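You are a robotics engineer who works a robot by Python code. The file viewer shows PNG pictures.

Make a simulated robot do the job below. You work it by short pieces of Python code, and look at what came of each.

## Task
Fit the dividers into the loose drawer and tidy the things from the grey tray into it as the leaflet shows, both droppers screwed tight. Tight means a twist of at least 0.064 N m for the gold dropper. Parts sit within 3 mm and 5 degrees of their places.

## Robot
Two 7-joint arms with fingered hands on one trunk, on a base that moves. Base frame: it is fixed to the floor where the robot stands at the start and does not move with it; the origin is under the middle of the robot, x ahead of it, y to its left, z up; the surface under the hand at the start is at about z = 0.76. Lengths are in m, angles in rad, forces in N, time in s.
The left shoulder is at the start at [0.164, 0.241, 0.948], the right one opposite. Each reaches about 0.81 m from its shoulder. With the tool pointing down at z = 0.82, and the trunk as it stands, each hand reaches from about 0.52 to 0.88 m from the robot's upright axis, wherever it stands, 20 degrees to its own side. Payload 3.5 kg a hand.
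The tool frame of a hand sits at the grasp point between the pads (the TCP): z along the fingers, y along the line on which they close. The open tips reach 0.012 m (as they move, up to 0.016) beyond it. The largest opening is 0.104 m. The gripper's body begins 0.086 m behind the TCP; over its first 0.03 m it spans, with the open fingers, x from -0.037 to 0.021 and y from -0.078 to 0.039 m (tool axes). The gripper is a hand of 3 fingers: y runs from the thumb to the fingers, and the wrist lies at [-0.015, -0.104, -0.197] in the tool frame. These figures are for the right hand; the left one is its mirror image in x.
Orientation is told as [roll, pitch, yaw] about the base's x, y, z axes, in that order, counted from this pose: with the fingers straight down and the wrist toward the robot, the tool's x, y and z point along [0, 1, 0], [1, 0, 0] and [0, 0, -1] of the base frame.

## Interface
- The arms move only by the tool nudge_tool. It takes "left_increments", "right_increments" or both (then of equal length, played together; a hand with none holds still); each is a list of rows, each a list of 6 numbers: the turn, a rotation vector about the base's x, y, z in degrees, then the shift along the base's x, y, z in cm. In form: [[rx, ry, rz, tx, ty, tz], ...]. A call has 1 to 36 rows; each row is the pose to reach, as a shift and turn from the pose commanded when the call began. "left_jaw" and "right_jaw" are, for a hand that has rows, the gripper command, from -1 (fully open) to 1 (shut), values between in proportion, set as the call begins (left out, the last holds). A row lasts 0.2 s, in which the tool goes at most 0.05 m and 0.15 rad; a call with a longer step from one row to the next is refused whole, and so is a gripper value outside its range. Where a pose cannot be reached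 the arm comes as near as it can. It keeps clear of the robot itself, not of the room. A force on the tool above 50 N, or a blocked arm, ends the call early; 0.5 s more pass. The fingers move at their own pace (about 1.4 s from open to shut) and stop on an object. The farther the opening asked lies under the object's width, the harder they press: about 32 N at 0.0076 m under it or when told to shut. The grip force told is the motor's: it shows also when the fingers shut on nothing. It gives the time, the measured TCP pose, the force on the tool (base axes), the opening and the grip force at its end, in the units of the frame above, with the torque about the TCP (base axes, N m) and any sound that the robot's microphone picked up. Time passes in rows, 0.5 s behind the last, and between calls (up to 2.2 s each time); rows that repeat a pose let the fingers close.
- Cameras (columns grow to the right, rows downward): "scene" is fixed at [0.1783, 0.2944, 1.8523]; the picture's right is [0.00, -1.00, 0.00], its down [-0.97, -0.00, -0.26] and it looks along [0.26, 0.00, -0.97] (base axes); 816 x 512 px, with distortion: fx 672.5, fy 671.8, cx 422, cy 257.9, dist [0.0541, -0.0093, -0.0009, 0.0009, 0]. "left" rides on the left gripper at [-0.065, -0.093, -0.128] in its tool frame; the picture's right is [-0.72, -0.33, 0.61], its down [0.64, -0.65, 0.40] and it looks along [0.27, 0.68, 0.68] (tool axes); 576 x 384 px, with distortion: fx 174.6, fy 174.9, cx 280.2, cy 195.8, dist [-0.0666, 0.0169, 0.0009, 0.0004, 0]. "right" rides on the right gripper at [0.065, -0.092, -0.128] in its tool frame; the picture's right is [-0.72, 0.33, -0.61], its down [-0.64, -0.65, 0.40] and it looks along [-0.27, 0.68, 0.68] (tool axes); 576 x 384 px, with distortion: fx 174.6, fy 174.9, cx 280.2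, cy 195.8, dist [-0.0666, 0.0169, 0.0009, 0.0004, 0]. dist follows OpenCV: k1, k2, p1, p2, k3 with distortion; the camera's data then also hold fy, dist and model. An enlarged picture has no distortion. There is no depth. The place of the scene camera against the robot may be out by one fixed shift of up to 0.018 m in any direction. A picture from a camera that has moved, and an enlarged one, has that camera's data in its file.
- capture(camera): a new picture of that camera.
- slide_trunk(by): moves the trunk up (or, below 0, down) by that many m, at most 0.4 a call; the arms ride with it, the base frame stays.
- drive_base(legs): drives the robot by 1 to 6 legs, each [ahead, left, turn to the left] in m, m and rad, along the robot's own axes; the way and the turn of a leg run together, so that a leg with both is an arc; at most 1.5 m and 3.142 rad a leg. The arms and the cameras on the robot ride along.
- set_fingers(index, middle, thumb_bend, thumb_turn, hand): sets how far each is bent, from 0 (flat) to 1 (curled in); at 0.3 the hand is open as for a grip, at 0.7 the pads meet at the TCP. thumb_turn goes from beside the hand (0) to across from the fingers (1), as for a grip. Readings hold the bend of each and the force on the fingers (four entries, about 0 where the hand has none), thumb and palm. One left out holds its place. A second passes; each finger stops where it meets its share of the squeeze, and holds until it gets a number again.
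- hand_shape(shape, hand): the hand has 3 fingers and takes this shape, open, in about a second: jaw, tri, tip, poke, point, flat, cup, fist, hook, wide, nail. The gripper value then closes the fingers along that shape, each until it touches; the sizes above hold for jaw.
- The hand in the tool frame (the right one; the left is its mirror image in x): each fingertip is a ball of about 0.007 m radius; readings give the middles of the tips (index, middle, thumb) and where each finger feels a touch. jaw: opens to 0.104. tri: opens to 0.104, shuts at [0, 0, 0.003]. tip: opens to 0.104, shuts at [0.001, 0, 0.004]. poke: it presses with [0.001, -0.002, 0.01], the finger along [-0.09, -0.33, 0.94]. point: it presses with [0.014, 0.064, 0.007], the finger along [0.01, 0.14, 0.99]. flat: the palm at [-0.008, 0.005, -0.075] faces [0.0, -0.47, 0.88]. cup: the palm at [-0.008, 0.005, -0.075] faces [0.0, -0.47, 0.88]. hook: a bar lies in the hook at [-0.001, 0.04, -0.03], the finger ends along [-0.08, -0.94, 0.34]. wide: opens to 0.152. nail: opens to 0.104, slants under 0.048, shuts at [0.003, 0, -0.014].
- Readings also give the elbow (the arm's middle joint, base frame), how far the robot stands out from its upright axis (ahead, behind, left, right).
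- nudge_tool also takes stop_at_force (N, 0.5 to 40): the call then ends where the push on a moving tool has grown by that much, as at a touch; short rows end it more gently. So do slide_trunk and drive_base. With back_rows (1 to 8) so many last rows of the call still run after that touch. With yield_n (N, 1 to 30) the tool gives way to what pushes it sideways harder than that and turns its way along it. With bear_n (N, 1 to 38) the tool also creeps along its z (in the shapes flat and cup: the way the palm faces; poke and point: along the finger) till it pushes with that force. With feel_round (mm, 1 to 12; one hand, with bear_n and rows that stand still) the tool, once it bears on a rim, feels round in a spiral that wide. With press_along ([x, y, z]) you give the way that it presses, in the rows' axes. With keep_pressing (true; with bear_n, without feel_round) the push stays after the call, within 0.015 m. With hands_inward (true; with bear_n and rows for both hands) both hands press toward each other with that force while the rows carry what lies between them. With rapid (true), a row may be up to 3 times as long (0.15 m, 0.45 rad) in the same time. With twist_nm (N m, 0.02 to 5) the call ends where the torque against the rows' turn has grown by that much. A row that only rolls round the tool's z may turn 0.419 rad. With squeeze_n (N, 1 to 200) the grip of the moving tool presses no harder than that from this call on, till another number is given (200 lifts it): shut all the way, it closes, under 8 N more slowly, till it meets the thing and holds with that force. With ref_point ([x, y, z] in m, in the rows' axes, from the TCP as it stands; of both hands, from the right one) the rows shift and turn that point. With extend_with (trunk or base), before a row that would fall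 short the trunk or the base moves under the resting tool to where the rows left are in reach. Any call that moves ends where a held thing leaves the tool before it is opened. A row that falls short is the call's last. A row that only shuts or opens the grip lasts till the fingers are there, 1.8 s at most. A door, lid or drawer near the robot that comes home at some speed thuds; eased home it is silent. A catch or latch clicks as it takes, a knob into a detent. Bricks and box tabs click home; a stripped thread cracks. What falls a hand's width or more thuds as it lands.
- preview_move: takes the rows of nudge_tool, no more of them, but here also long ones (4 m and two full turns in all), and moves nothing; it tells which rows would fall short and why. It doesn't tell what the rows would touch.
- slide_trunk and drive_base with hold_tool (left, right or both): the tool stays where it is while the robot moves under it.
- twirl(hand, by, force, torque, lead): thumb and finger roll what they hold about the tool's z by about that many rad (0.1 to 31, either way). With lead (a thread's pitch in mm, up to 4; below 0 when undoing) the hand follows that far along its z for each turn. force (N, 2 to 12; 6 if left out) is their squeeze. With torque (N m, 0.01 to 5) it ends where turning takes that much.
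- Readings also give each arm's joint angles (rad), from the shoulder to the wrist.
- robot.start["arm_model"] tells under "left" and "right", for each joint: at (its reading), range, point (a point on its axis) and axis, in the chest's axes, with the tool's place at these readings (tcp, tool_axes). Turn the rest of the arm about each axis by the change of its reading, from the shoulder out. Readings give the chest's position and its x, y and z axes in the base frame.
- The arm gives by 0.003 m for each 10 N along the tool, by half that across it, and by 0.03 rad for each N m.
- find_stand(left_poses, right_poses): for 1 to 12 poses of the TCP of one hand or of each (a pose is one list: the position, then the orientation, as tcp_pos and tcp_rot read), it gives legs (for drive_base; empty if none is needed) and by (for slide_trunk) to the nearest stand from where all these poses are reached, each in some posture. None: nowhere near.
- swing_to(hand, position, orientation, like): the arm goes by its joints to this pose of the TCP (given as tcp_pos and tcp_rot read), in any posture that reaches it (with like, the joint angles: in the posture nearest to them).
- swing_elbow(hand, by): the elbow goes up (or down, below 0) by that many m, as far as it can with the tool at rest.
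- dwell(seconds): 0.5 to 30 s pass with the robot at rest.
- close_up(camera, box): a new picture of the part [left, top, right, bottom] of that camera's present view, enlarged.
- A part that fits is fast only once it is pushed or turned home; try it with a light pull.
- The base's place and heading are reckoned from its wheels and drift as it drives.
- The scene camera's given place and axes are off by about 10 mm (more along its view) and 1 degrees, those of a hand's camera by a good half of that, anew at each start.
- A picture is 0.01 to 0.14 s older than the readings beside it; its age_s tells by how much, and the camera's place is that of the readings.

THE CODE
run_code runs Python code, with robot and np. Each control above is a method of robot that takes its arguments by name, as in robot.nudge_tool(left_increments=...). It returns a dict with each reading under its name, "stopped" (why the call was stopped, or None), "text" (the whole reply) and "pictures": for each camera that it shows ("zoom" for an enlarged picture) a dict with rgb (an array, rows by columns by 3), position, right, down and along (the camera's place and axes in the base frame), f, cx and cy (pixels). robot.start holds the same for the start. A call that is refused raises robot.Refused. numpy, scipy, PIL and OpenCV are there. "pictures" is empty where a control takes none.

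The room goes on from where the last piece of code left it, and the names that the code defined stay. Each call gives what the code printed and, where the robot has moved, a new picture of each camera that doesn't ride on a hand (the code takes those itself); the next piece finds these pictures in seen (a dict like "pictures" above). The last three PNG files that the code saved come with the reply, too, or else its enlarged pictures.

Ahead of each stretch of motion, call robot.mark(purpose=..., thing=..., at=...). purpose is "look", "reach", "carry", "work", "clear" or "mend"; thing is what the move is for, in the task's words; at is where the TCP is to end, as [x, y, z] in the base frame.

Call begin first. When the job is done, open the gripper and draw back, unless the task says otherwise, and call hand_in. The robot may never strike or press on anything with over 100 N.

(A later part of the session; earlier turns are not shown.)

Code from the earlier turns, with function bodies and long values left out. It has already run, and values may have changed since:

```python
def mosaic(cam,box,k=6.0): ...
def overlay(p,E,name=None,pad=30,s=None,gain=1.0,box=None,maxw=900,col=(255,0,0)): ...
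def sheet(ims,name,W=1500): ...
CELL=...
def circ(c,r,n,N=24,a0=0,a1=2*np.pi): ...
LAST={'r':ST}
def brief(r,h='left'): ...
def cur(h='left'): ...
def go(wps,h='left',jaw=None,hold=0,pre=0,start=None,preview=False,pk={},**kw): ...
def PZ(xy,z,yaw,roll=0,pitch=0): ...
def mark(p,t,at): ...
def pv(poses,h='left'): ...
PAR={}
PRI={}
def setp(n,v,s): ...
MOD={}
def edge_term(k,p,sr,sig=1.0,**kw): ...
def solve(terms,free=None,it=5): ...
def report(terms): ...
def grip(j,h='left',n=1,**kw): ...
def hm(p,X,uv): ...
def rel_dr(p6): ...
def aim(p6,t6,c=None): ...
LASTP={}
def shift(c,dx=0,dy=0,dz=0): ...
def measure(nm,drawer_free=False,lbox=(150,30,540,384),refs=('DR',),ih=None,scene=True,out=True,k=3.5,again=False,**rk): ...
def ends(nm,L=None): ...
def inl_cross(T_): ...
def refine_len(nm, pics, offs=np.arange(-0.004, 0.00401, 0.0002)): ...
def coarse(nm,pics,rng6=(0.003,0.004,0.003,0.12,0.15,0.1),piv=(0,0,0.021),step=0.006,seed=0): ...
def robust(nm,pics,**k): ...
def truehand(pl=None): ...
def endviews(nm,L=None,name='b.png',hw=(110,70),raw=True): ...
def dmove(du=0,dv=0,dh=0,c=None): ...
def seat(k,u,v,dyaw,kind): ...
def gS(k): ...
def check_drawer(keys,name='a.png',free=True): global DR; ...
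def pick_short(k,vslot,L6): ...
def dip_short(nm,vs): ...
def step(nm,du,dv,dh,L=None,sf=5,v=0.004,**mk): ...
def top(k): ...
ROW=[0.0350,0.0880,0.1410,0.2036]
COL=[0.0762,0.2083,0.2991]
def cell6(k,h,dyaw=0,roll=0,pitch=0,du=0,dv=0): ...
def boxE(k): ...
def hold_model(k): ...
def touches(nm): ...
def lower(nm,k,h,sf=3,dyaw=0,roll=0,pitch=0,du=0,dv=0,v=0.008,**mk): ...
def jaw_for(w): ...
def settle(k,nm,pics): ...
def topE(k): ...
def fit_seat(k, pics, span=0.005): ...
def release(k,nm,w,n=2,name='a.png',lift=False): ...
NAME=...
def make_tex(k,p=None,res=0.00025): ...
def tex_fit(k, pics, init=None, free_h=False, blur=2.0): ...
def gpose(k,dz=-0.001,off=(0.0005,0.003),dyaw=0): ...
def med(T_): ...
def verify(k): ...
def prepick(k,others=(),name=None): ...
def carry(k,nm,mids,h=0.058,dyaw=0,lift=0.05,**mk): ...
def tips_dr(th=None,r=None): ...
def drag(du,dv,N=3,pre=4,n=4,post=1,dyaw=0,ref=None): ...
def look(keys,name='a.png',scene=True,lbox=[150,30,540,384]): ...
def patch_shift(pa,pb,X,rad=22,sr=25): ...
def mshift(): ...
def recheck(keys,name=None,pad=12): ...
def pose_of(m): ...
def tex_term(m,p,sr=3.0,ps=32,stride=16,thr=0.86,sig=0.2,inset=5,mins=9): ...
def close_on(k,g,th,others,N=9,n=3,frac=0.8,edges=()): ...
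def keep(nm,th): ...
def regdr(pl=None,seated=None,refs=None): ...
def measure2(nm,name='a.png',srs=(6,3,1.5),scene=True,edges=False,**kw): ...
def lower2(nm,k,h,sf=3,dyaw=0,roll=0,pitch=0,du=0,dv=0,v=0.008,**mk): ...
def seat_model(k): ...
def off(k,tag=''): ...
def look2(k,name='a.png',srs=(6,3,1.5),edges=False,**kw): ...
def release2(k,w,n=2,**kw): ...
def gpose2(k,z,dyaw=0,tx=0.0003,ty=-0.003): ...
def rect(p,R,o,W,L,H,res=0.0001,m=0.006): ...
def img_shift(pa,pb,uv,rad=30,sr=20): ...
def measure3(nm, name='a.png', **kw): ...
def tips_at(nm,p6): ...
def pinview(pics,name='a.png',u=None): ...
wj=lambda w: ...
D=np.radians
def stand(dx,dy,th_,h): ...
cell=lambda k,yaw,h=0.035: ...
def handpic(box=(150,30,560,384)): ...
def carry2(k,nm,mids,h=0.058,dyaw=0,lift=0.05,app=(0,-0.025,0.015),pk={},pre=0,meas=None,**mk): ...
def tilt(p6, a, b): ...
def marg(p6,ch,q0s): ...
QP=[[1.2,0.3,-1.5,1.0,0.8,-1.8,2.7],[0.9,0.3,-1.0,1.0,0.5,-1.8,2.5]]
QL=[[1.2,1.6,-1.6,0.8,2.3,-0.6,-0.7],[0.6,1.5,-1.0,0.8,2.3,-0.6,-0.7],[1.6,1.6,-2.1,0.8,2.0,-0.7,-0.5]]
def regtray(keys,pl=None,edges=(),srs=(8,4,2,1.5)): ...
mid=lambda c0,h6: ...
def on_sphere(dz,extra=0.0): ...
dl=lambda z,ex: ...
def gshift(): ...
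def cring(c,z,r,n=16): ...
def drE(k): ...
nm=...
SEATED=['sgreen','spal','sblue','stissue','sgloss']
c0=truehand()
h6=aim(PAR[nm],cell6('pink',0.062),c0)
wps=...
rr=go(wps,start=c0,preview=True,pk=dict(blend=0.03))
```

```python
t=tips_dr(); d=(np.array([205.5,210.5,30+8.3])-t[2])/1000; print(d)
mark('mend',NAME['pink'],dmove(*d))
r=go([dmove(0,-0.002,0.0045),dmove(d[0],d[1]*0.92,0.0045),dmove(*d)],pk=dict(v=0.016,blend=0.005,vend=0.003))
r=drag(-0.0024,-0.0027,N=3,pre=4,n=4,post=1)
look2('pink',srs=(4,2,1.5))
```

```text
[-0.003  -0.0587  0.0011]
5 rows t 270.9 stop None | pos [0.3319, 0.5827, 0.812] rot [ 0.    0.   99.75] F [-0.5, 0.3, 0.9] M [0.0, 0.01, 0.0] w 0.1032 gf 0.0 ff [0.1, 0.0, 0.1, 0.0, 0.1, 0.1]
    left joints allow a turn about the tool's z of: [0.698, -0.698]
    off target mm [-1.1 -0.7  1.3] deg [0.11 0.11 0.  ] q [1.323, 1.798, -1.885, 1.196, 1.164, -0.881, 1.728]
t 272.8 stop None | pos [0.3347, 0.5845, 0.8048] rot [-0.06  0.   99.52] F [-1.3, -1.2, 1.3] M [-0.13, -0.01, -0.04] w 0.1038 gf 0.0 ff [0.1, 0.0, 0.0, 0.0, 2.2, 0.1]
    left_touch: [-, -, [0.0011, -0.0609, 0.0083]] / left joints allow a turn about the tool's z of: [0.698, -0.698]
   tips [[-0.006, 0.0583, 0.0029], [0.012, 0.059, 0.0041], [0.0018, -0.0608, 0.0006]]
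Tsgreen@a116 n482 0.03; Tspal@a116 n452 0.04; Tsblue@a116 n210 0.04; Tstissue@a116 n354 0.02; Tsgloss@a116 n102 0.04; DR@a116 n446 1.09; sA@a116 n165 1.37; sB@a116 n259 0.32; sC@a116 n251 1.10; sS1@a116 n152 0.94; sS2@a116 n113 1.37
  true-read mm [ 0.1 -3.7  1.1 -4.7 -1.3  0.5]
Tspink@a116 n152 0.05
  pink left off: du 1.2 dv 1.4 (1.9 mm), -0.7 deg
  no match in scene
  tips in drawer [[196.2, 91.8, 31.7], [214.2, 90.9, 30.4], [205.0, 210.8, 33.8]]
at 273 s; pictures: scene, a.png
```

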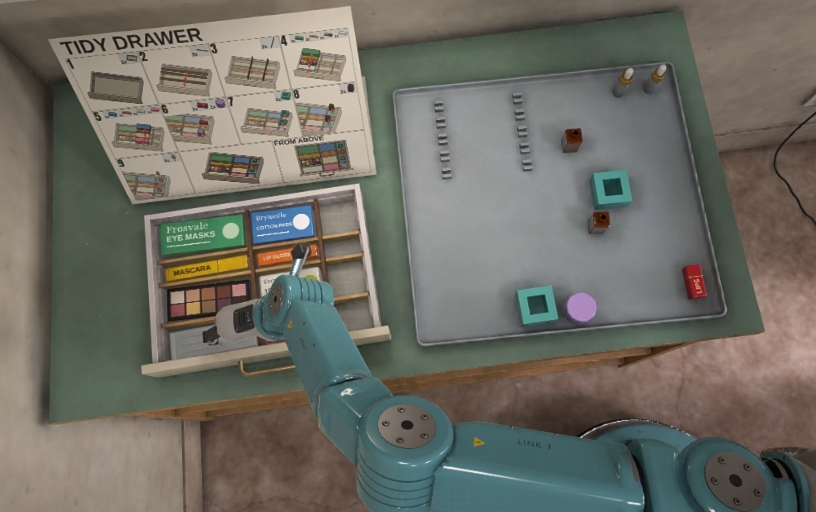

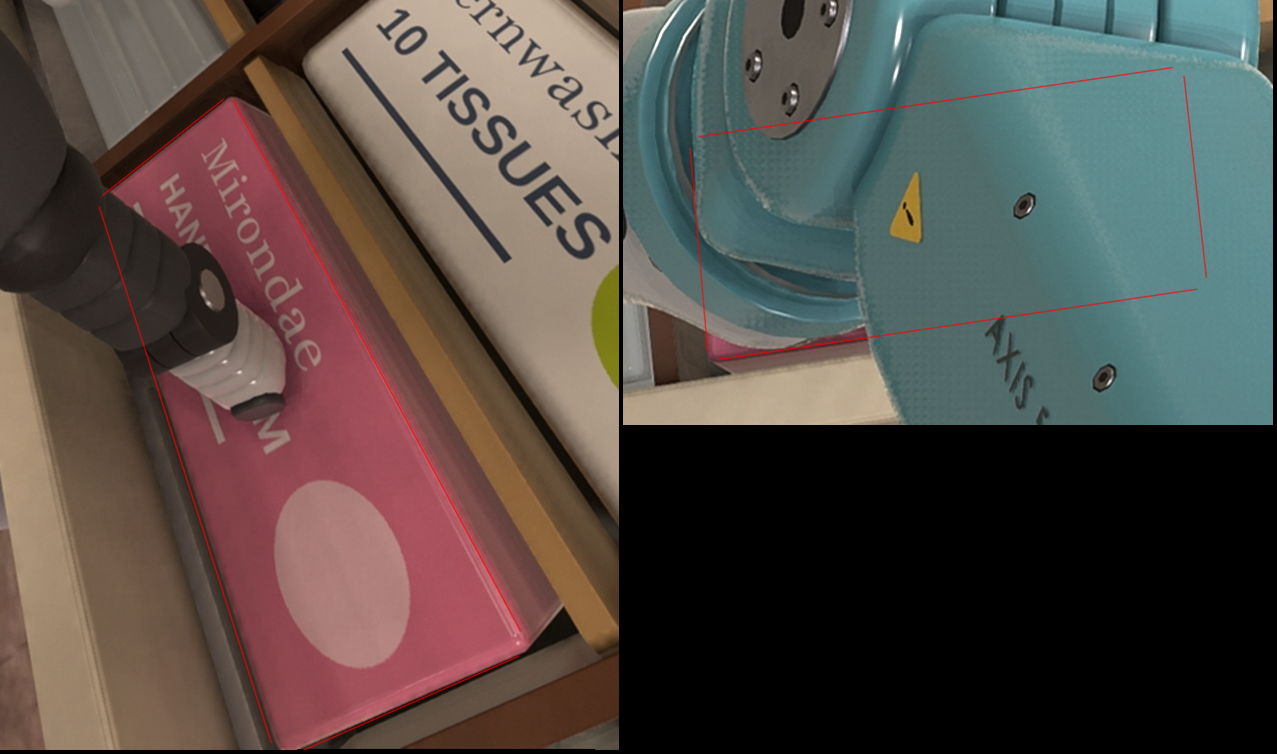

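```python
r=drag(-0.0016,-0.0018,N=3,pre=0,n=2,post=1)
look2('pink',srs=(4,2,1.5))
```

```text
t 273.8 stop None | pos [0.3356, 0.5872, 0.8055] rot [-0.17  0.06 99.52] F [-0.8, -0.8, 2.4] M [-0.24, -0.01, -0.11] w 0.0983 gf 0.0 ff [0.1, 0.0, 0.1, 0.0, 3.6, 0.0]
    left_touch: [-, -, [0.0, -0.0601, 0.0068]] / left joints allow a turn about the tool's z of: [0.698, -0.698]
   tips [[-0.006, 0.0583, 0.0029], [0.012, 0.059, 0.0041], [-0.0003, -0.0598, 0.0009]]
Tsgreen@a117 n482 0.02; Tspal@a117 n452 0.03; Tsblue@a117 n204 0.04; Tstissue@a117 n354 0.02; Tsgloss@a117 n102 0.03; DR@a117 n449 1.16; sA@a117 n164 1.33; sB@a117 n261 0.34; sC@a117 n249 1.11; sS1@a117 n148 0.81; sS2@a117 n94 1.02
  true-read mm [ 0.6 -3.7 -0.1 -4.  -0.7  0.9]
Tspink@a117 n150 0.05
  pink left off: du -0.6 dv -0.9 (1.1 mm), -0.7 deg
  no match in scene
  tips in drawer [[194.4, 89.4, 31.1], [212.4, 88.6, 29.8], [201.0, 207.5, 33.1]]
at 274 s; pictures: scene, a.png
```

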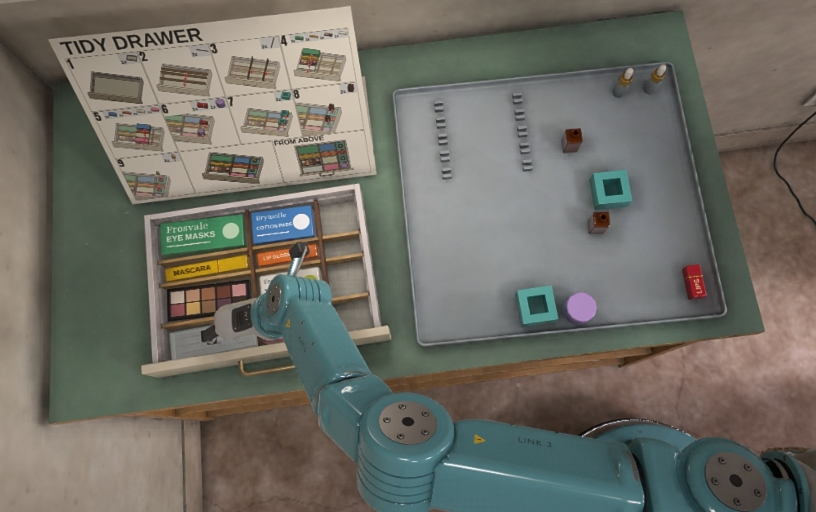

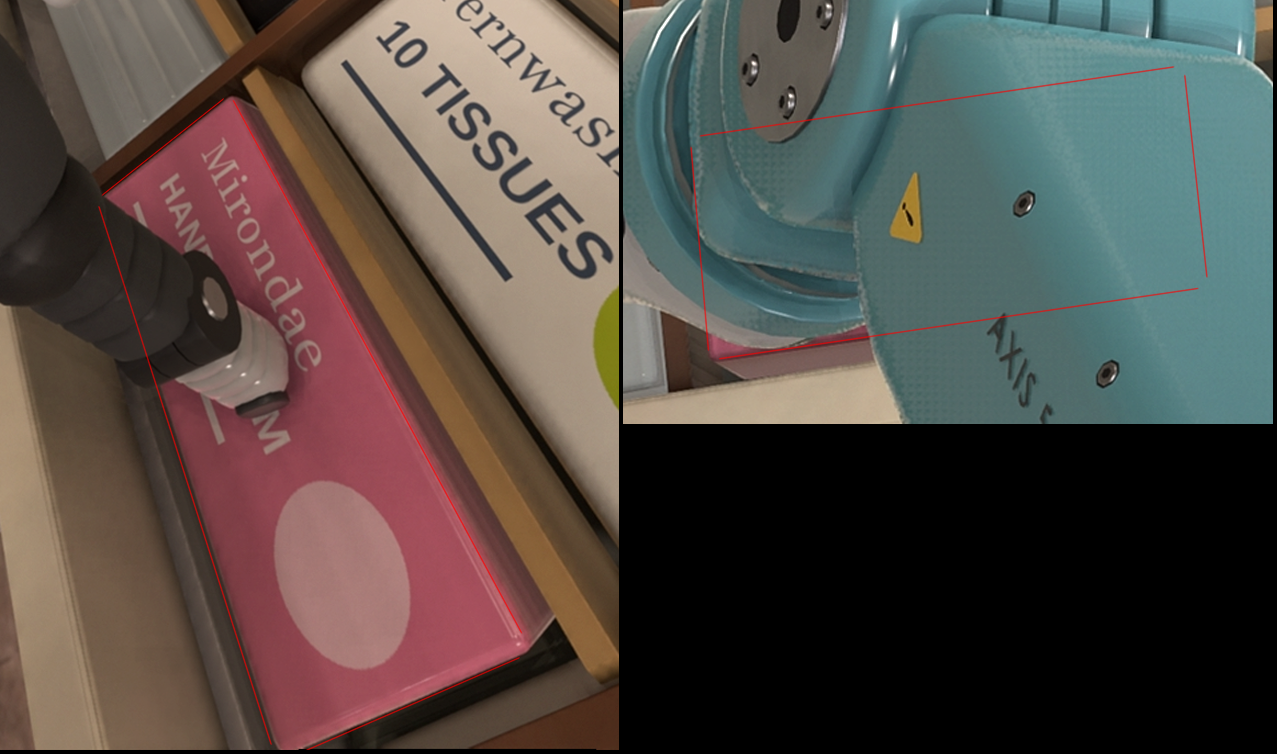

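```python
SEATED.append('spink')
p=mosaic('scene',[505,250,720,335]); 
setp('pjar',[0.385,0.07],[0.01,0.01]); setp('djar',[0.0225,0.028],[0.003,0.005])
MOD['jar']=(['pjar','djar'],lambda:circ([*PAR['pjar'],PAR['zt'][0]+PAR['djar'][1]],PAR['djar'][0],[0,0,1],N=32)+[e for e in circ([*PAR['pjar'],PAR['zt'][0]],PAR['djar'][0],[0,0,1],N=32) if ((e[0]+e[1])[:2]/2-PAR['pjar'])@[-0.65,0.76]>0.006])
for sr in (14,8,4): T_=[edge_term('jar',p,sr,thr=1.5)]; solve(T_,free=['pjar','djar'])
report(T_); print(PAR['pjar'],PAR['djar']); overlay(p,MOD['jar'][1](),'a.png',pad=60,maxw=600,gain=1.2)
qnow=np.array(LAST['r']['left_joint angles']); print(LAST['r']['chest position'])
POS={'lip97':PZ((0.4263,-0.1186),0.79,D(96.9)),'lip97u':PZ((0.4263,-0.1186),0.86,D(96.9)),'lip>10':cell('lips',10),'jar10':PZ((0.385,0.07),0.795,D(10)),'jar30':PZ((0.385,0.07),0.795,D(30)),'jar30u':PZ((0.385,0.07),0.87,D(30)),'jar>100':cell('jar',100,0.055),
 't2_9':PZ((0.381,0.137),0.795,D(9)),'t2_9u':PZ((0.381,0.137),0.87,D(9)),'t2>10':cell('teal2',10),'t1_7':PZ((0.582,0.008),0.795,D(6.6)),'t1>10':cell('teal1',10),'t1_97':PZ((0.582,0.008),0.795,D(96.6)),'t1>100':cell('teal1',100),'b1':PZ((0.6696,0.0704),0.805,D(5)),'b2':PZ((0.5218,0.0311),0.805,D(5))}
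Q0=QP+QL+[[1.0,0.6,-1.0,2.0,0.6,-1.2,0.9],[1.0,1.0,-1.2,1.5,1.0,-0.8,0.3]]
print(' '*6,' '.join('%7s'%k for k in POS))
for h in (0.195,0.26,0.31):
    ch=stand(-0.0085,-0.184,-0.218,h); print('%-6s'%h,' '.join('%7.2f'%marg(v,ch,Q0)[0] for v in POS.values()))
```

```text
jar@scene n76 1.39
[0.3836 0.0645] [0.0234 0.015 ]
[0.0497, -0.196, 1.1559]
         lip97  lip97u  lip>10   jar10   jar30  jar30u jar>100    t2_9   t2_9u   t2>10    t1_7   t1>10   t1_97  t1>100      b1      b2
0.195    -0.75   -0.48    0.47   -0.34   -0.27   -1.10    0.66    0.00   -0.82    0.50    0.59    0.49    0.25    0.71    0.99    0.34
0.26     -0.18   -0.53    0.34    0.18    0.20   -0.03    0.69    0.23    0.04    0.19    0.85    0.56    0.35    0.57    1.19    0.57
0.31      0.04   -0.30    0.39    0.39    0.41    0.18    0.66    0.44    0.21    0.35    1.08   -0.23    0.38   -0.21    0.88    0.79
at 274 s; pictures: a.png
```

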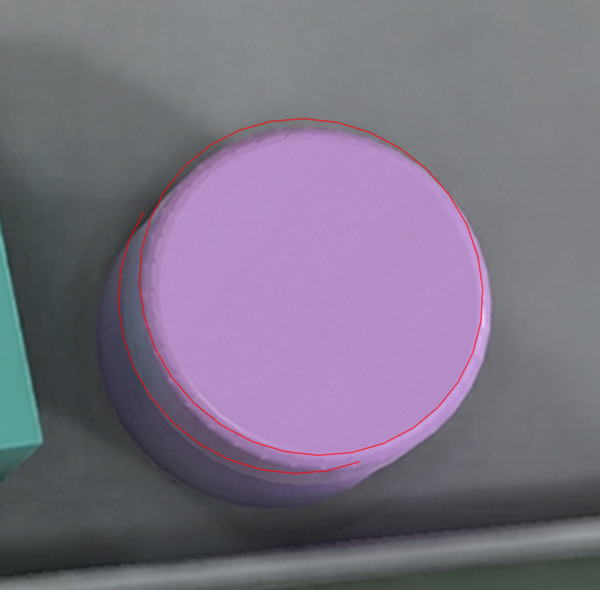

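```python
setp('pjar',[0.3788,0.0675],[0.01,0.01]); setp('djar',[0.023,0.031],[0.003,0.005])
for sr in (7,5,3): T_=[edge_term('jar',p,sr,thr=1.5)]; solve(T_,free=['pjar','djar'])
report(T_); print(PAR['pjar'],PAR['djar']); overlay(p,MOD['jar'][1](),'a.png',pad=60,maxw=600,gain=1.2)
lp=PZ((0.4263,-0.1186),0.79,D(96.9)); QQ=QP+[[1.5,-0.1,-1.8,1.3,1.3,-1.8,2.8],[2.0,0.0,-2.2,1.5,1.5,-1.6,2.8]]
for h in (0.26,0.31):
    ch=stand(-0.0085,-0.184,-0.218,h); print('h',h,marg(lp,ch,QQ)[1].round(2))
    for a in (-10,0,10): print(a,' | '.join('%3d: %5.2f %5.2f %5.2f'%(b,marg(tilt(lp,a,b),ch,QQ)[0],marg(tilt(shift(lp,dz=0.06),a,b),ch,QQ)[0],marg(tilt(cell('lips',10),a,b),ch,QL)[0]) for b in (-15,0,10,20)))
for st in ((-0.0085,-0.184,-0.40,0.26),(-0.0085,-0.26,-0.218,0.26),(-0.06,-0.184,-0.218,0.26),(-0.06,-0.22,-0.30,0.26)):
    ch=stand(*st); print(st,[round(marg(v,ch,Q0+QQ[2:])[0],2) for v in (lp,shift(lp,dz=0.06),cell('lips',10),POS['jar30'],POS['jar30u'],POS['jar>100'],POS['t2_9u'],POS['t2>10'],POS['t1>10'],POS['b1'])])
```

```text
jar@scene n88 0.29
[0.3791 0.0672] [0.0235 0.03  ]
h 0.26 [ 1.11  0.29 -1.54  1.47  1.02 -2.01  3.  ]
-10 -15:  0.00 -1.53  0.35 |   0: -0.59 -0.55  0.34 |  10:  0.04  0.00 -9.00 |  20:  0.25  0.22  0.35
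0 -15:  0.04 -1.57  0.34 |   0: -0.38 -0.52  0.34 |  10: -0.04 -0.06  0.99 |  20:  0.22  0.18  0.99
10 -15:  0.08 -1.27 -0.12 |   0: -0.13 -0.59  0.64 |  10: -0.07 -0.10  1.05 |  20:  0.20  0.18  1.06
h 0.31 [ 0.97  0.2  -1.51  1.2   0.87 -1.92  2.97]
-10 -15:  0.05 -1.10 -0.03 |   0:  0.02 -0.37  0.35 |  10:  0.22  0.11 -9.00 |  20:  0.19  0.22 -9.00
0 -15:  0.11 -0.09 -0.27 |   0:  0.03 -0.36  0.34 |  10:  0.13  0.05  0.94 |  20:  0.34  0.29  1.07
10 -15:  0.15 -0.71 -0.41 |   0:  0.08 -0.07  0.45 |  10:  0.16  0.03  0.78 |  20:  0.34  0.27  0.95
(-0.0085, -0.184, -0.4, 0.26) [np.float64(-0.11), np.float64(-0.7), np.float64(0.31), np.float64(0.11), np.float64(-0.58), np.float64(0.58), np.float64(-0.07), np.float64(0.28), np.float64(0.35), np.float64(1.08)]
(-0.0085, -0.26, -0.218, 0.26) [np.float64(0.02), np.float64(-0.29), np.float64(-0.2), np.float64(0.23), np.float64(0.03), np.float64(0.9), np.float64(0.19), np.float64(0.35), np.float64(-0.46), np.float64(1.12)]
(-0.06, -0.184, -0.218, 0.26) [np.float64(-0.03), np.float64(-0.24), np.float64(0.57), np.float64(0.34), np.float64(0.15), np.float64(0.79), np.float64(0.18), np.float64(0.18), np.float64(-0.21), np.float64(0.8)]
(-0.06, -0.22, -0.3, 0.26) [np.float64(0.02), np.float64(-0.23), np.float64(-0.02), np.float64(0.3), np.float64(0.11), np.float64(0.86), np.float64(0.21), np.float64(0.35), np.float64(-0.46), np.float64(0.91)]
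at 274 s; pictures: a.png
```

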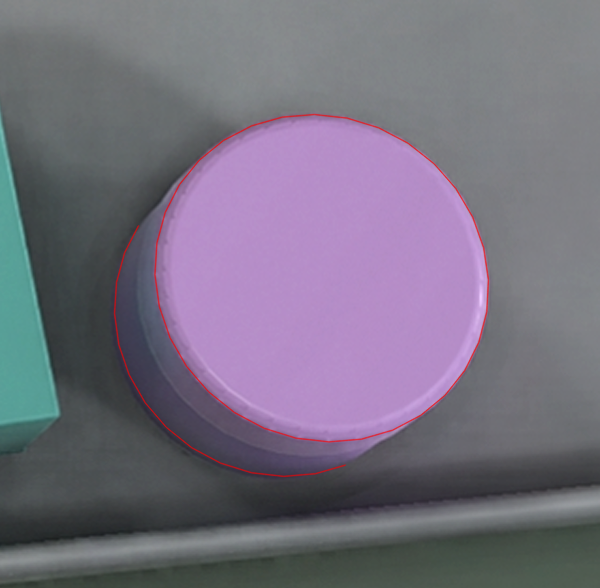

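```python
TA,TB=0,18
g=tilt(gpose2('lips',top('lips')-0.003,0,0.0003,-0.002),TA,TB); hov=shift(g,dz=0.04)
mark('reach',NAME['lips'],g)
r=robot.slide_trunk(by=0.08); brief(r); print(r['chest position'],r['left_joint angles'],r['right_tcp_pos'])
c0=cur()
wps=[tilt(PZ((0.40,0.25),0.885,D(98)),0,8),shift(hov,0.0,0.04,0.025),hov]
rr=go(wps,preview=True,pk=dict(blend=0.03))
print(pv(wps+[g,shift(g,dz=-0.01),shift(g,dz=0.07),tilt(PZ((0.47,0.2),0.88,D(50)),TA,TB),tilt(cell('lips',10,0.08),TA,TB),tilt(cell('lips',10,0.025),TA,TB)]))
```

```text
t 275.4 stop None | pos [0.3361, 0.5875, 0.8828] rot [ 0.34 -0.11 99.69] F [0.0, 0.3, 0.4] M [-0.01, 0.01, -0.02] w 0.099 gf 0.1 ff [0.0, 0.0, 0.0, 0.0, 0.0, 0.1]
[0.027, -0.1909, 1.2328] [0.632, 1.696, -1.403, 1.089, 1.316, -0.81, 1.737] [0.5103, -0.4087, 1.3448]
21 rows: every row is in reach

every row is in reach
at 275 s; pictures: scene
```

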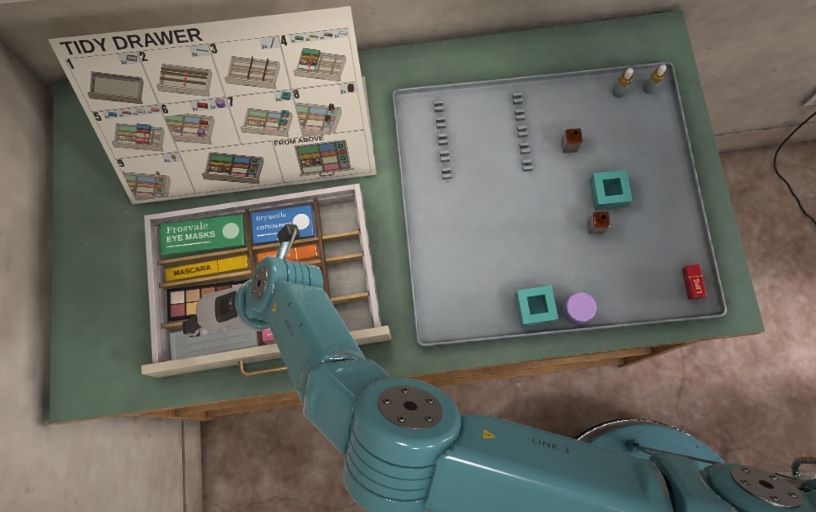

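```python
r=go(wps,jaw=jaw_for(0.036),pk=dict(blend=0.03))
pl,th=regtray(['lips','teal1','teal2'],edges=['teal1','teal2','bot2','jar'])
overlay(pl,sum([MOD[k][1]() for k in ('lips','teal1','teal2','bot2','jar','bot1')],[]),'a.png',pad=60,maxw=1000,gain=1.3)
pb=mosaic('scene',[140,195,335,365])
for m in ('sblue','sgloss','stissue','spink'):
    for sr in (3,1.5): solve([tex_term(m,pb,sr)],free=[m])
    off(m[1:])
```

```text
21 rows t 280.2 stop None | pos [0.4234, -0.1156, 0.8284] rot [17.59 -0.11 97.12] F [0.3, 0.2, 0.6] M [0.01, -0.05, -0.01] w 0.0366 gf 0.3 ff [0.1, 0.0, 0.0, 0.1, 0.1, 0.1]
    left joints allow a turn about the tool's z of: [2.443, -0.349]
    off target mm [-2.9  0.9  0.5] deg [-0.41 -0.11  0.2 ] q [1.447, 0.216, -1.962, 1.23, 1.648, -1.778, 2.869]
Tlips@a118 n56 0.02; Tteal1@a118 n108 0.03; Tteal2@a118 n126 0.06; teal1@a118 n96 0.74; teal2@a118 n115 0.40; bot2@a118 n54 1.57; jar@a118 n21 1.42
  true-read mm [ 0.1 -2.2  0.8  3.2 -6.7  1.4]
  blue  off: du 2.0 dv 0.1 (2.0 mm), -1.3 deg
  gloss  off: du -1.3 dv 0.0 (1.3 mm), 0.6 deg
  tissue  off: du -0.4 dv -0.4 (0.6 mm), 0.6 deg
  pink  off: du -0.9 dv -1.8 (2.0 mm), -0.7 deg
at 280 s; pictures: scene, a.png
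```

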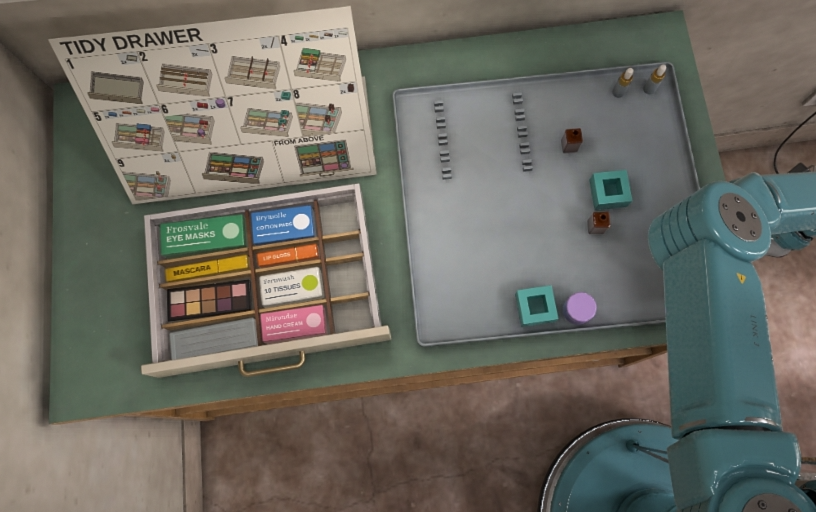

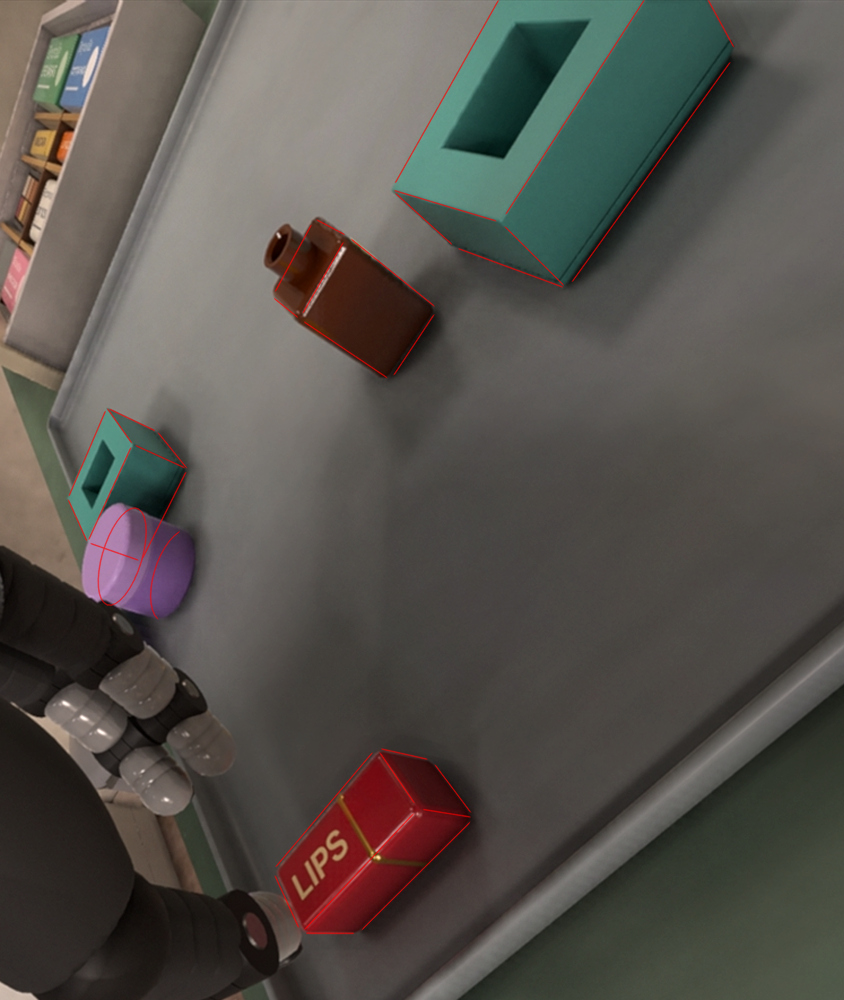

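```python
def jarE(c,z0,o=None):
    r_,H=PAR['djar']; E=circ([*c,z0+H-0.001],r_-0.0005,[0,0,1],N=32); up=np.array([0,0,1.])
    for e in circ([*c,z0+0.0005],r_-0.0003,[0,0,1],N=32):
        n=np.r_[(e[0]+e[1])[:2]/2-c,0]; n/=np.linalg.norm(n); E.append((e[0],e[1],n,n))
    return E
MOD['jar']=(['pjar','djar'],lambda:jarE(PAR['pjar'],PAR['zt'][0])); setp('djar',[0.0235,0.037],[0.002,0.005]); setp('pjar',[0.378,0.068],[0.003,0.003])
for sr in (9,6,4,3): T_=[edge_term('jar',p_,sr,thr=1.5) for p_ in (p,pl)]; solve(T_,free=['pjar','djar'])
report(T_); print(PAR['pjar'],PAR['djar'])
sheet([overlay(p_,MOD['jar'][1](),pad=40,maxw=500,gain=1.2) for p_ in (p,pl)],'b.png',W=1100)
r=go([shift(g,dz=0.02),g],start=th,pk=dict(v=0.012,vend=0.003,acc=0.005,blend=0.005),stop_at_force=4)
pl,th=regtray(['lips','teal1','teal2'],edges=['teal1','teal2']); print('true - wanted',((th-g)*1000).round(1))
overlay(pl,MOD['lips'][1](),'a.png',pad=150,maxw=600,gain=1.3)
```

```text
jar@scene n81 0.32; jar@a118 n85 0.99
[0.3777 0.0688] [0.0238 0.0383]
5 rows t 282.2 stop None | pos [0.4289, -0.1154, 0.789] rot [18.28  0.23 96.83] F [0.3, -0.6, 0.2] M [-0.01, -0.01, -0.01] w 0.0366 gf 0.1 ff [0.0, 0.1, 0.0, 0.0, 0.0, 0.1]
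    left joints allow a turn about the tool's z of: [2.443, -0.698]
    off target mm [2.6 1.1 1.1] deg [ 0.28  0.23 -0.09] q [1.368, 0.159, -2.002, 1.07, 1.614, -1.71, 2.775]
Tlips@a119 n36 0.03; Tteal1@a119 n54 0.03; Tteal2@a119 n112 0.08; teal1@a119 n72 0.79; teal2@a119 n101 0.32
  true-read mm [-0.8 -1.4  0.2  1.4 -4.  -1. ]
true - wanted [ 1.8 -0.3  1.3  6.2  0.  -2.5]
at 282 s; pictures: scene, b.png, a.png
```

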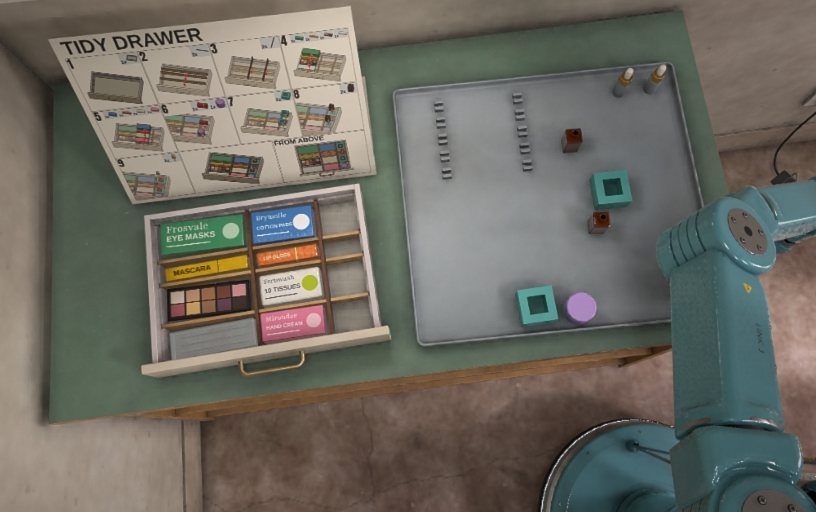

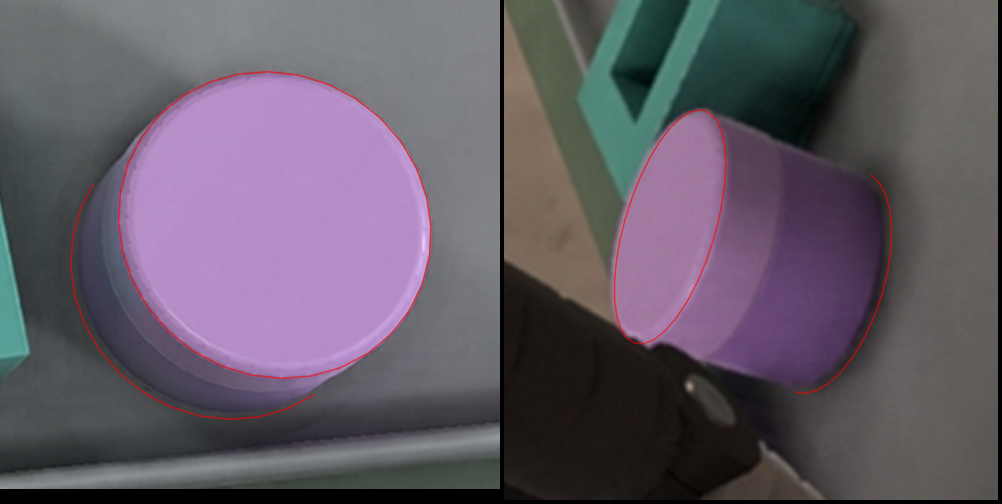

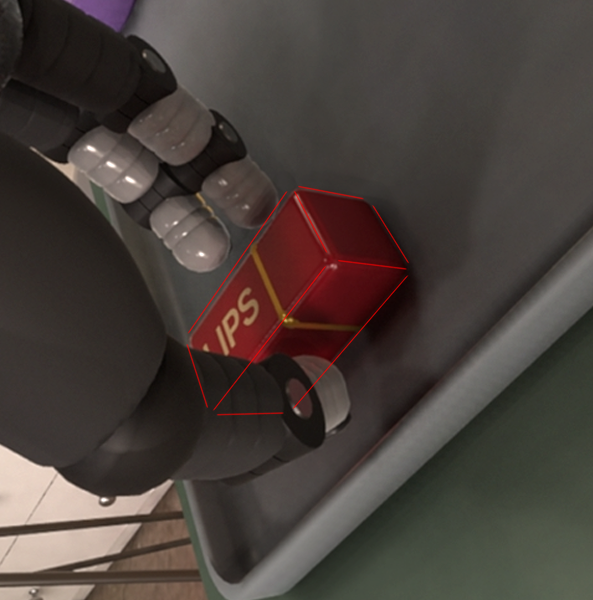

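```python
r=go([np.r_[g[:3],th[3:]]],start=th,pk=dict(v=0.004))
nm=close_on('lips',g,g,['teal1','teal2'],edges=['teal1','teal2'],n=5,frac=0)
overlay(LASTP['l'],MOD[nm][1](),'a.png',pad=150,maxw=600,gain=1.3)
```

```text
1 rows t 282.8 stop None | pos [0.4286, -0.1156, 0.7871] rot [18.16  0.23 96.72] F [-0.3, 0.3, 0.2] M [0.0, -0.05, -0.01] w 0.0366 gf 0.0 ff [0.0, 0.0, 0.1, 0.0, 0.1, 0.1]
    left joints allow a turn about the tool's z of: [2.443, -0.698]
    off target mm [ 2.3  0.9 -0.8] deg [-0.19  0.23 -0.06] q [1.365, 0.159, -2.002, 1.073, 1.613, -1.707, 2.78]
t 284.5 stop None | pos [0.4285, -0.1157, 0.7869] rot [18.16  0.23 96.72] F [-0.1, 0.3, 0.8] M [-0.02, -0.02, 0.0] w 0.0194 gf 8.8 ff [4.6, 3.4, 0.0, 0.0, 8.1, 0.0]
    left_mean force: [0.18, 0.01, -0.03] / left_touch: [[-0.0057, 0.0109, 0.0028], [0.0107, 0.0096, 0.0036], [-0.0002, -0.0126, 0.0035]] / right_mean force: [0.07, -0.2, -0.04] / left joints allow a turn about the tool's z of: [2.443, -0.698]
    tips [[-0.006, 0.0159, 0.0035], [0.011, 0.0147, 0.0046], [-0.0011, -0.018, 0.0033]]
Tteal1@a120 n48 0.02; Tteal2@a120 n104 0.06; teal1@a120 n71 0.96; teal2@a120 n107 0.33
  true-read mm [-2.3 -2.1  0.1 -2.3 -6.  -2.2]
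Tflips@a120 n10 0.03
  thing moved [ -0.2  -1.2  -0.1 -12.1  -3.8  34.7] sd [ 1.2  1.   0.9 22.9 22.2 28.9]
  in hand [-5.6 -1.9 18.3] [-18.71   0.62   2.24]
  tips in thing [[17.6, -5.9, 13.9], [17.1, 10.6, 18.3], [-16.1, 0.1, 15.7]] touch [[12.6, -5.6, 14.6], [12.0, 10.2, 19.2], [-10.7, 0.8, 15.8]]
  tips in drawer [[228.7, 838.3, 10.5], [245.3, 838.5, 14.7], [235.4, 871.9, 12.1]]
at 285 s; pictures: scene, a.png
```

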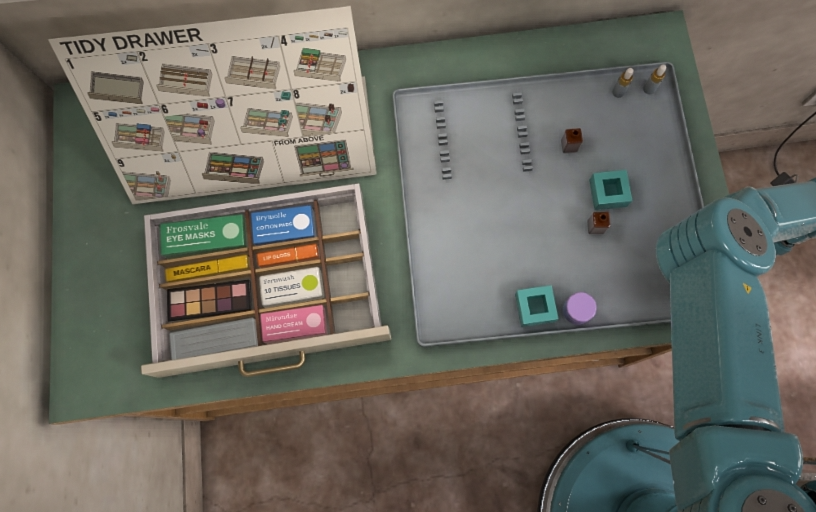

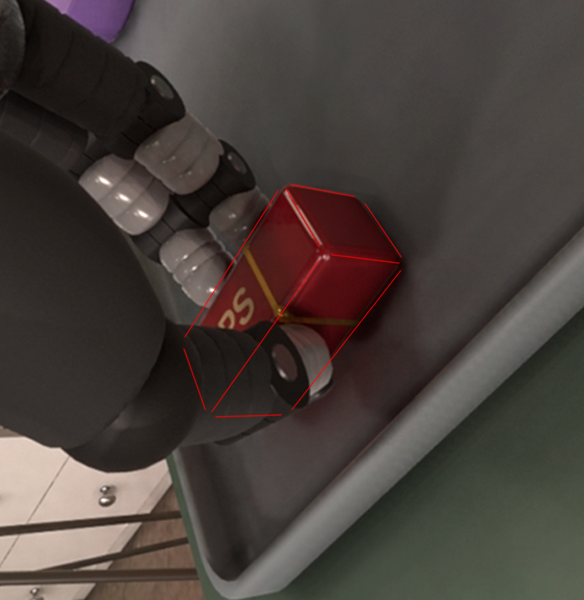

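```python
pl=LASTP['l']; th=truehand(pl); PAR['plips'][:]=[*PAR[nm][:2],PAR[nm][5]]; PRI['plips']=(PAR['plips'].copy(),np.array([.003,.003,.05]))
for sr in (4,3,2): T_=[tex_term('lips',pl,sr/2,ps=24,stride=8),edge_term('lips',pl,sr,mask=hm,sig=2)]; solve(T_,free=['plips'])
report(T_); nm=hold_model('lips'); keep(nm,th)
th=carry2('lips',nm,lambda c0,h6:[np.r_[0.46,0.17,0.885,(c0[3:]+h6[3:])/2]],h=0.054,lift=0.075,app=(0,-0.03,0.02),meas=measure3)
```

```text
Tlips@a120 n60 0.02; lips@a120 n31 1.59
  in hand [-5.5 -2.1 18.2] [-17.98   1.38   3.87]
20 rows: every row is in reach

20 rows t 288.9 stop None | pos [0.4785, 0.4577, 0.8446] rot [18.22  0.57  6.19] F [0.4, -0.1, 0.4] M [-0.02, 0.0, 0.04] w 0.0194 gf 9.2 ff [4.4, 4.2, 0.0, 0.0, 8.5, 0.1]
    left_touch: [[-0.0063, 0.0111, 0.0027], [0.0107, 0.0101, 0.0043], [0.0002, -0.0129, 0.0029]] / left joints allow a turn about the tool's z of: [0.0, 0.0]
    off target mm [2.7 3.9 0.1] deg [0.19 0.69 0.27] q [1.532, 1.62, -2.162, 1.307, 0.979, -0.281, 0.557]
Tsgreen@a121 n360 0.05; Tspal@a121 n406 0.03; Tsblue@a121 n20 0.12; Tstissue@a121 n346 0.03; Tsgloss@a121 n118 0.03; Tspink@a121 n24 0.07; DR@a121 n529 1.24; sA@a121 n247 0.94; sB@a121 n258 0.56; sC@a121 n123 1.04; sS1@a121 n126 0.61; sS2@a121 n148 0.63
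  true-read mm [-0.3 -3.1  2.6 -1.2 -8.8 -2.2]
  u,v,h,roll,pitch,yaw [ 85.5  298.62  56.7    0.13   0.18   0.14]
  tips in thing [[17.6, -5.9, 13.9], [17.4, 11.1, 19.3], [-15.6, 1.9, 16.0]] touch [[12.7, -6.5, 14.5], [12.9, 10.2, 18.3], [-10.8, 1.4, 16.3]]
  tips in drawer [[67.9, 304.5, 70.6], [68.1, 287.5, 76.0], [101.0, 296.8, 72.8]]
at 289 s; pictures: scene, a.png
```

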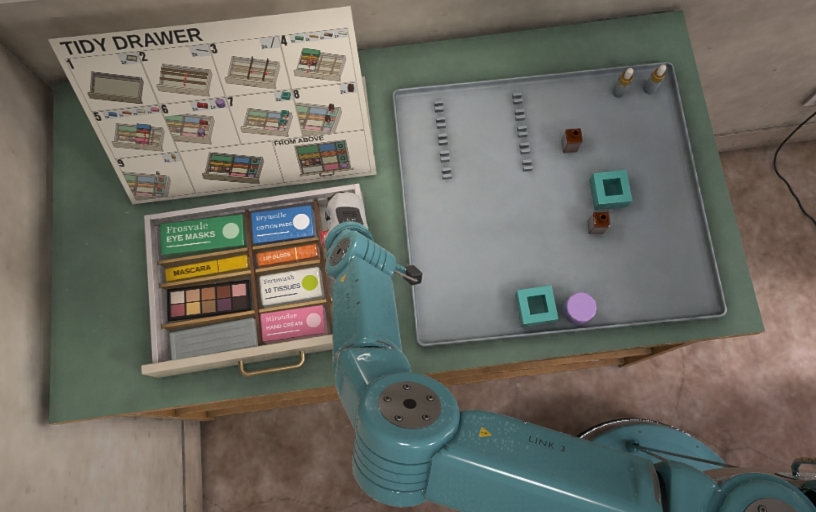

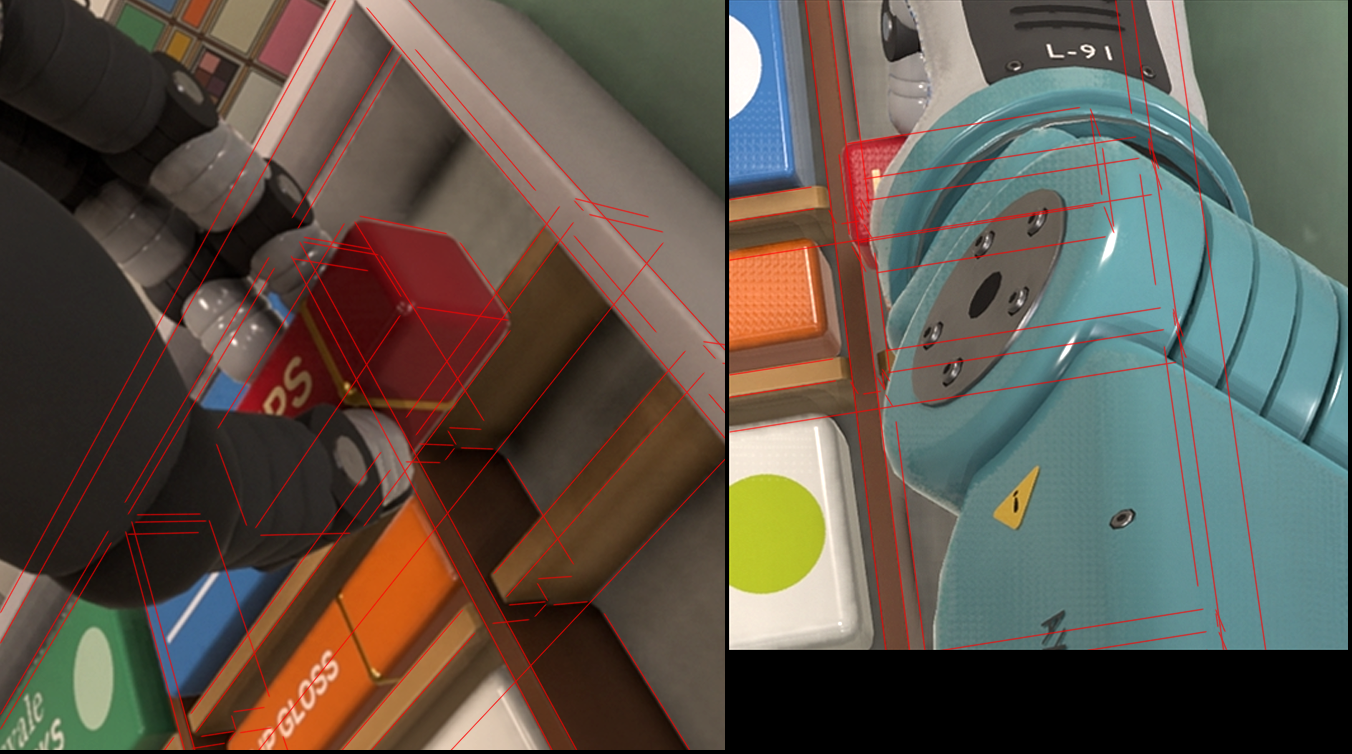

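```python
def lower3(nm,k,h,sf=3,dyaw=0,roll=0,pitch=0,du=0,dv=0,v=0.008,meas=None,**mk):
    c0=truehand(); p6=PAR[nm].copy(); h0=rel_dr(p6)[2]/1000
    w1=aim(p6,cell6(k,max(h,h0-0.008),dyaw,roll,pitch,du,dv),c0); w2=aim(p6,cell6(k,h,dyaw,roll,pitch,du,dv),c0)
    wps=[w1,w2] if h0-h>0.012 else [w2]; pk=dict(v=v,w=0.04,blend=0.004,vend=0.002)
    if 'every row' not in go(wps,start=c0,pk=pk,preview=True)['text']: return None
    r=go(wps,start=c0,pk=pk,stop_at_force=sf)
    th=(meas or measure3)(nm,**mk); print('want',ROW[CELL[k][0]]*1000,COL[CELL[k][1]]*1000,'hand err',((th-w2)*1000).round(1)); return r
r=lower3(nm,'lips',0.0215)
```

```text
5 rows: every row is in reach

5 rows t 290.9 stop None | pos [0.4724, 0.4562, 0.8089] rot [18.28  0.    5.79] F [0.1, -0.4, 0.5] M [0.01, -0.03, 0.01] w 0.0194 gf 9.0 ff [5.5, 4.0, 0.0, 0.0, 8.7, 0.0]
    left_touch: [[-0.0054, 0.0109, 0.0038], [0.0113, 0.0102, 0.004], [-0.0001, -0.0131, 0.0022]] / left joints allow a turn about the tool's z of: [0.0, -2.094]
    off target mm [-3.4  2.4 -3.1] deg [ 0.24  0.12 -0.13] q [1.403, 1.518, -2.22, 1.223, 0.534, -0.155, 1.122]
Tsgreen@a122 n278 0.05; Tspal@a122 n322 0.04; Tsblue@a122 n28 0.23; Tstissue@a122 n342 0.04; Tsgloss@a122 n118 0.04; DR@a122 n481 1.33; sA@a122 n191 1.22; sB@a122 n262 0.70; sC@a122 n133 1.05; sS1@a122 n108 0.66; sS2@a122 n102 0.69
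  true-read mm [ 2.7 -3.   1.5 -3.2 -8.2 -2.1]
  u,v,h,roll,pitch,yaw [ 88.65 299.49  19.89   0.03  -0.35  -0.25]
  tips in thing [[17.3, -6.2, 15.1], [17.4, 11.1, 19.3], [-15.6, 1.9, 16.0]] touch [[12.6, -5.3, 13.8], [13.0, 10.6, 18.8], [-11.0, 0.9, 16.9]]
  tips in drawer [[71.4, 305.8, 35.1], [71.3, 288.5, 39.3], [104.3, 297.6, 35.8]]
want 88.0 299.09999999999997 hand err [-0.7 -0.5 -1.6  1.  -6.1 -4.4]
at 291 s; pictures: scene, a.png
```

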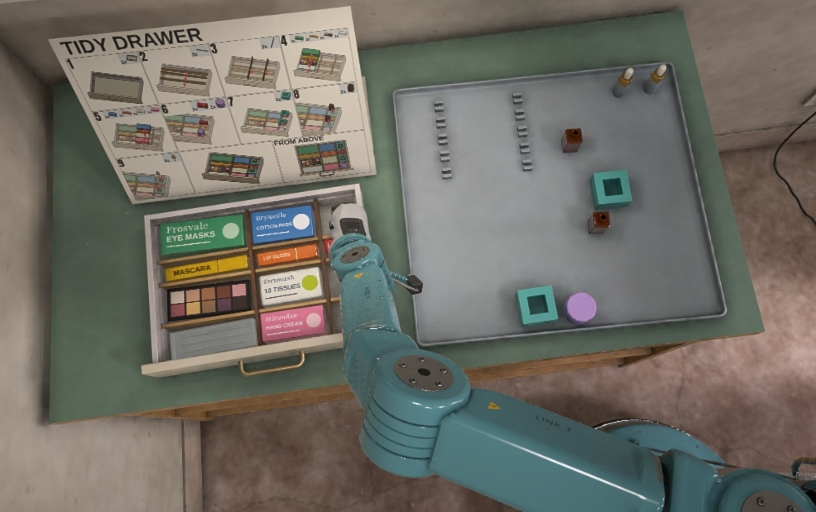

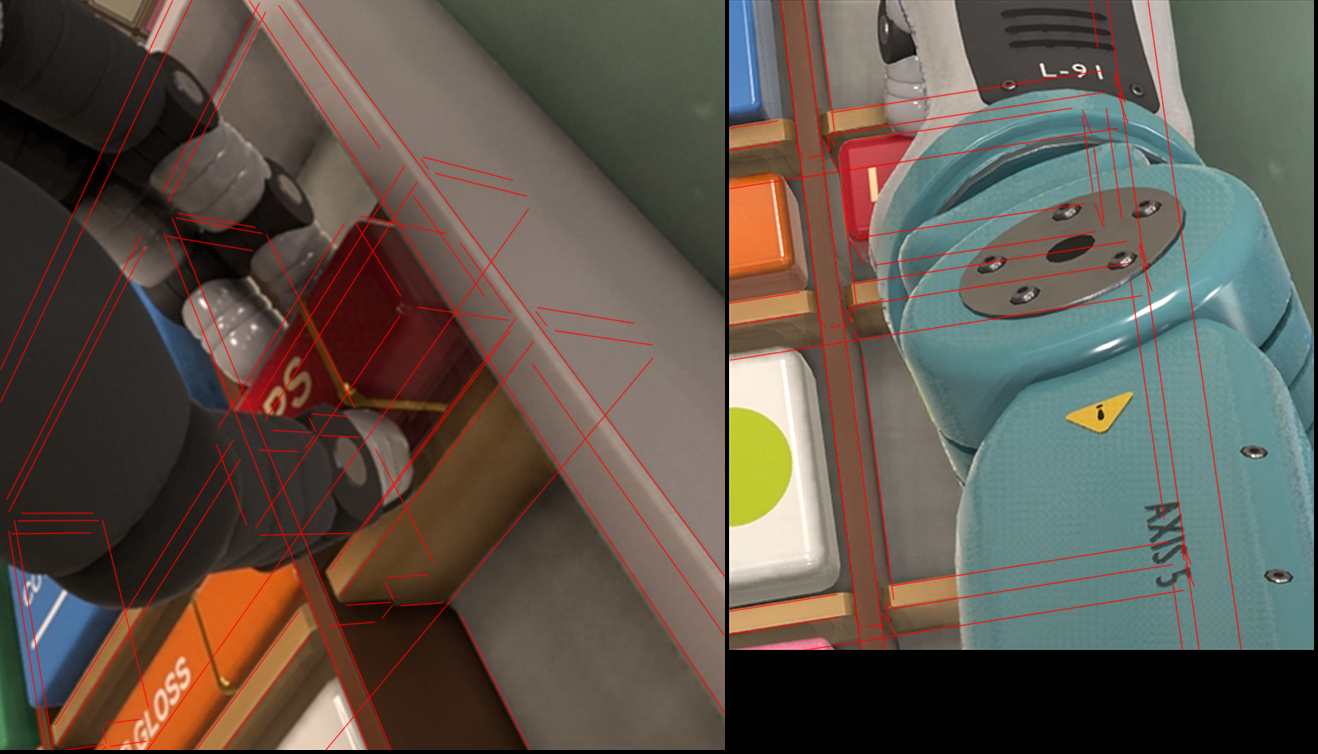

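```python
SEATED=['sgreen','spal','stissue','sgloss']
release2('lips',0.042)
```

```text
t 292.6 stop None | pos [0.4726, 0.4561, 0.8088] rot [18.28  0.    5.79] F [-0.2, 0.5, -0.3] M [-0.01, -0.02, 0.0] w 0.0429 gf 0.0 ff [0.0, 0.0, 0.1, 0.0, 0.0, 0.0]
    left_mean force: [-0.76, -0.27, 0.41] / right_mean force: [-0.01, 0.12, -0.2] / left joints allow a turn about the tool's z of: [0.0, -2.094]
    tips [[-0.0057, 0.0289, 0.0043], [0.011, 0.0284, 0.0041], [0.0006, -0.0288, 0.003]]
Tsgreen@a123 n286 0.06; Tspal@a123 n320 0.04; Tstissue@a123 n342 0.03; Tsgloss@a123 n100 0.05; DR@a123 n470 1.29; sA@a123 n188 1.04; sB@a123 n252 0.71; sC@a123 n135 0.99; sS1@a123 n102 0.68; sS2@a123 n100 0.63
  true-read mm [ 2.6 -3.1  1.6 -3.5 -8.2 -2. ]
Tslips@a123 n48 0.03
  lips left off: du 2.6 dv 2.4 (3.6 mm), -3.7 deg
  no match in scene
  tips in drawer [[58.1, 306.6, 33.4], [57.5, 290.8, 38.7], [115.2, 296.7, 36.1]]
at 293 s; pictures: scene, a.png
```

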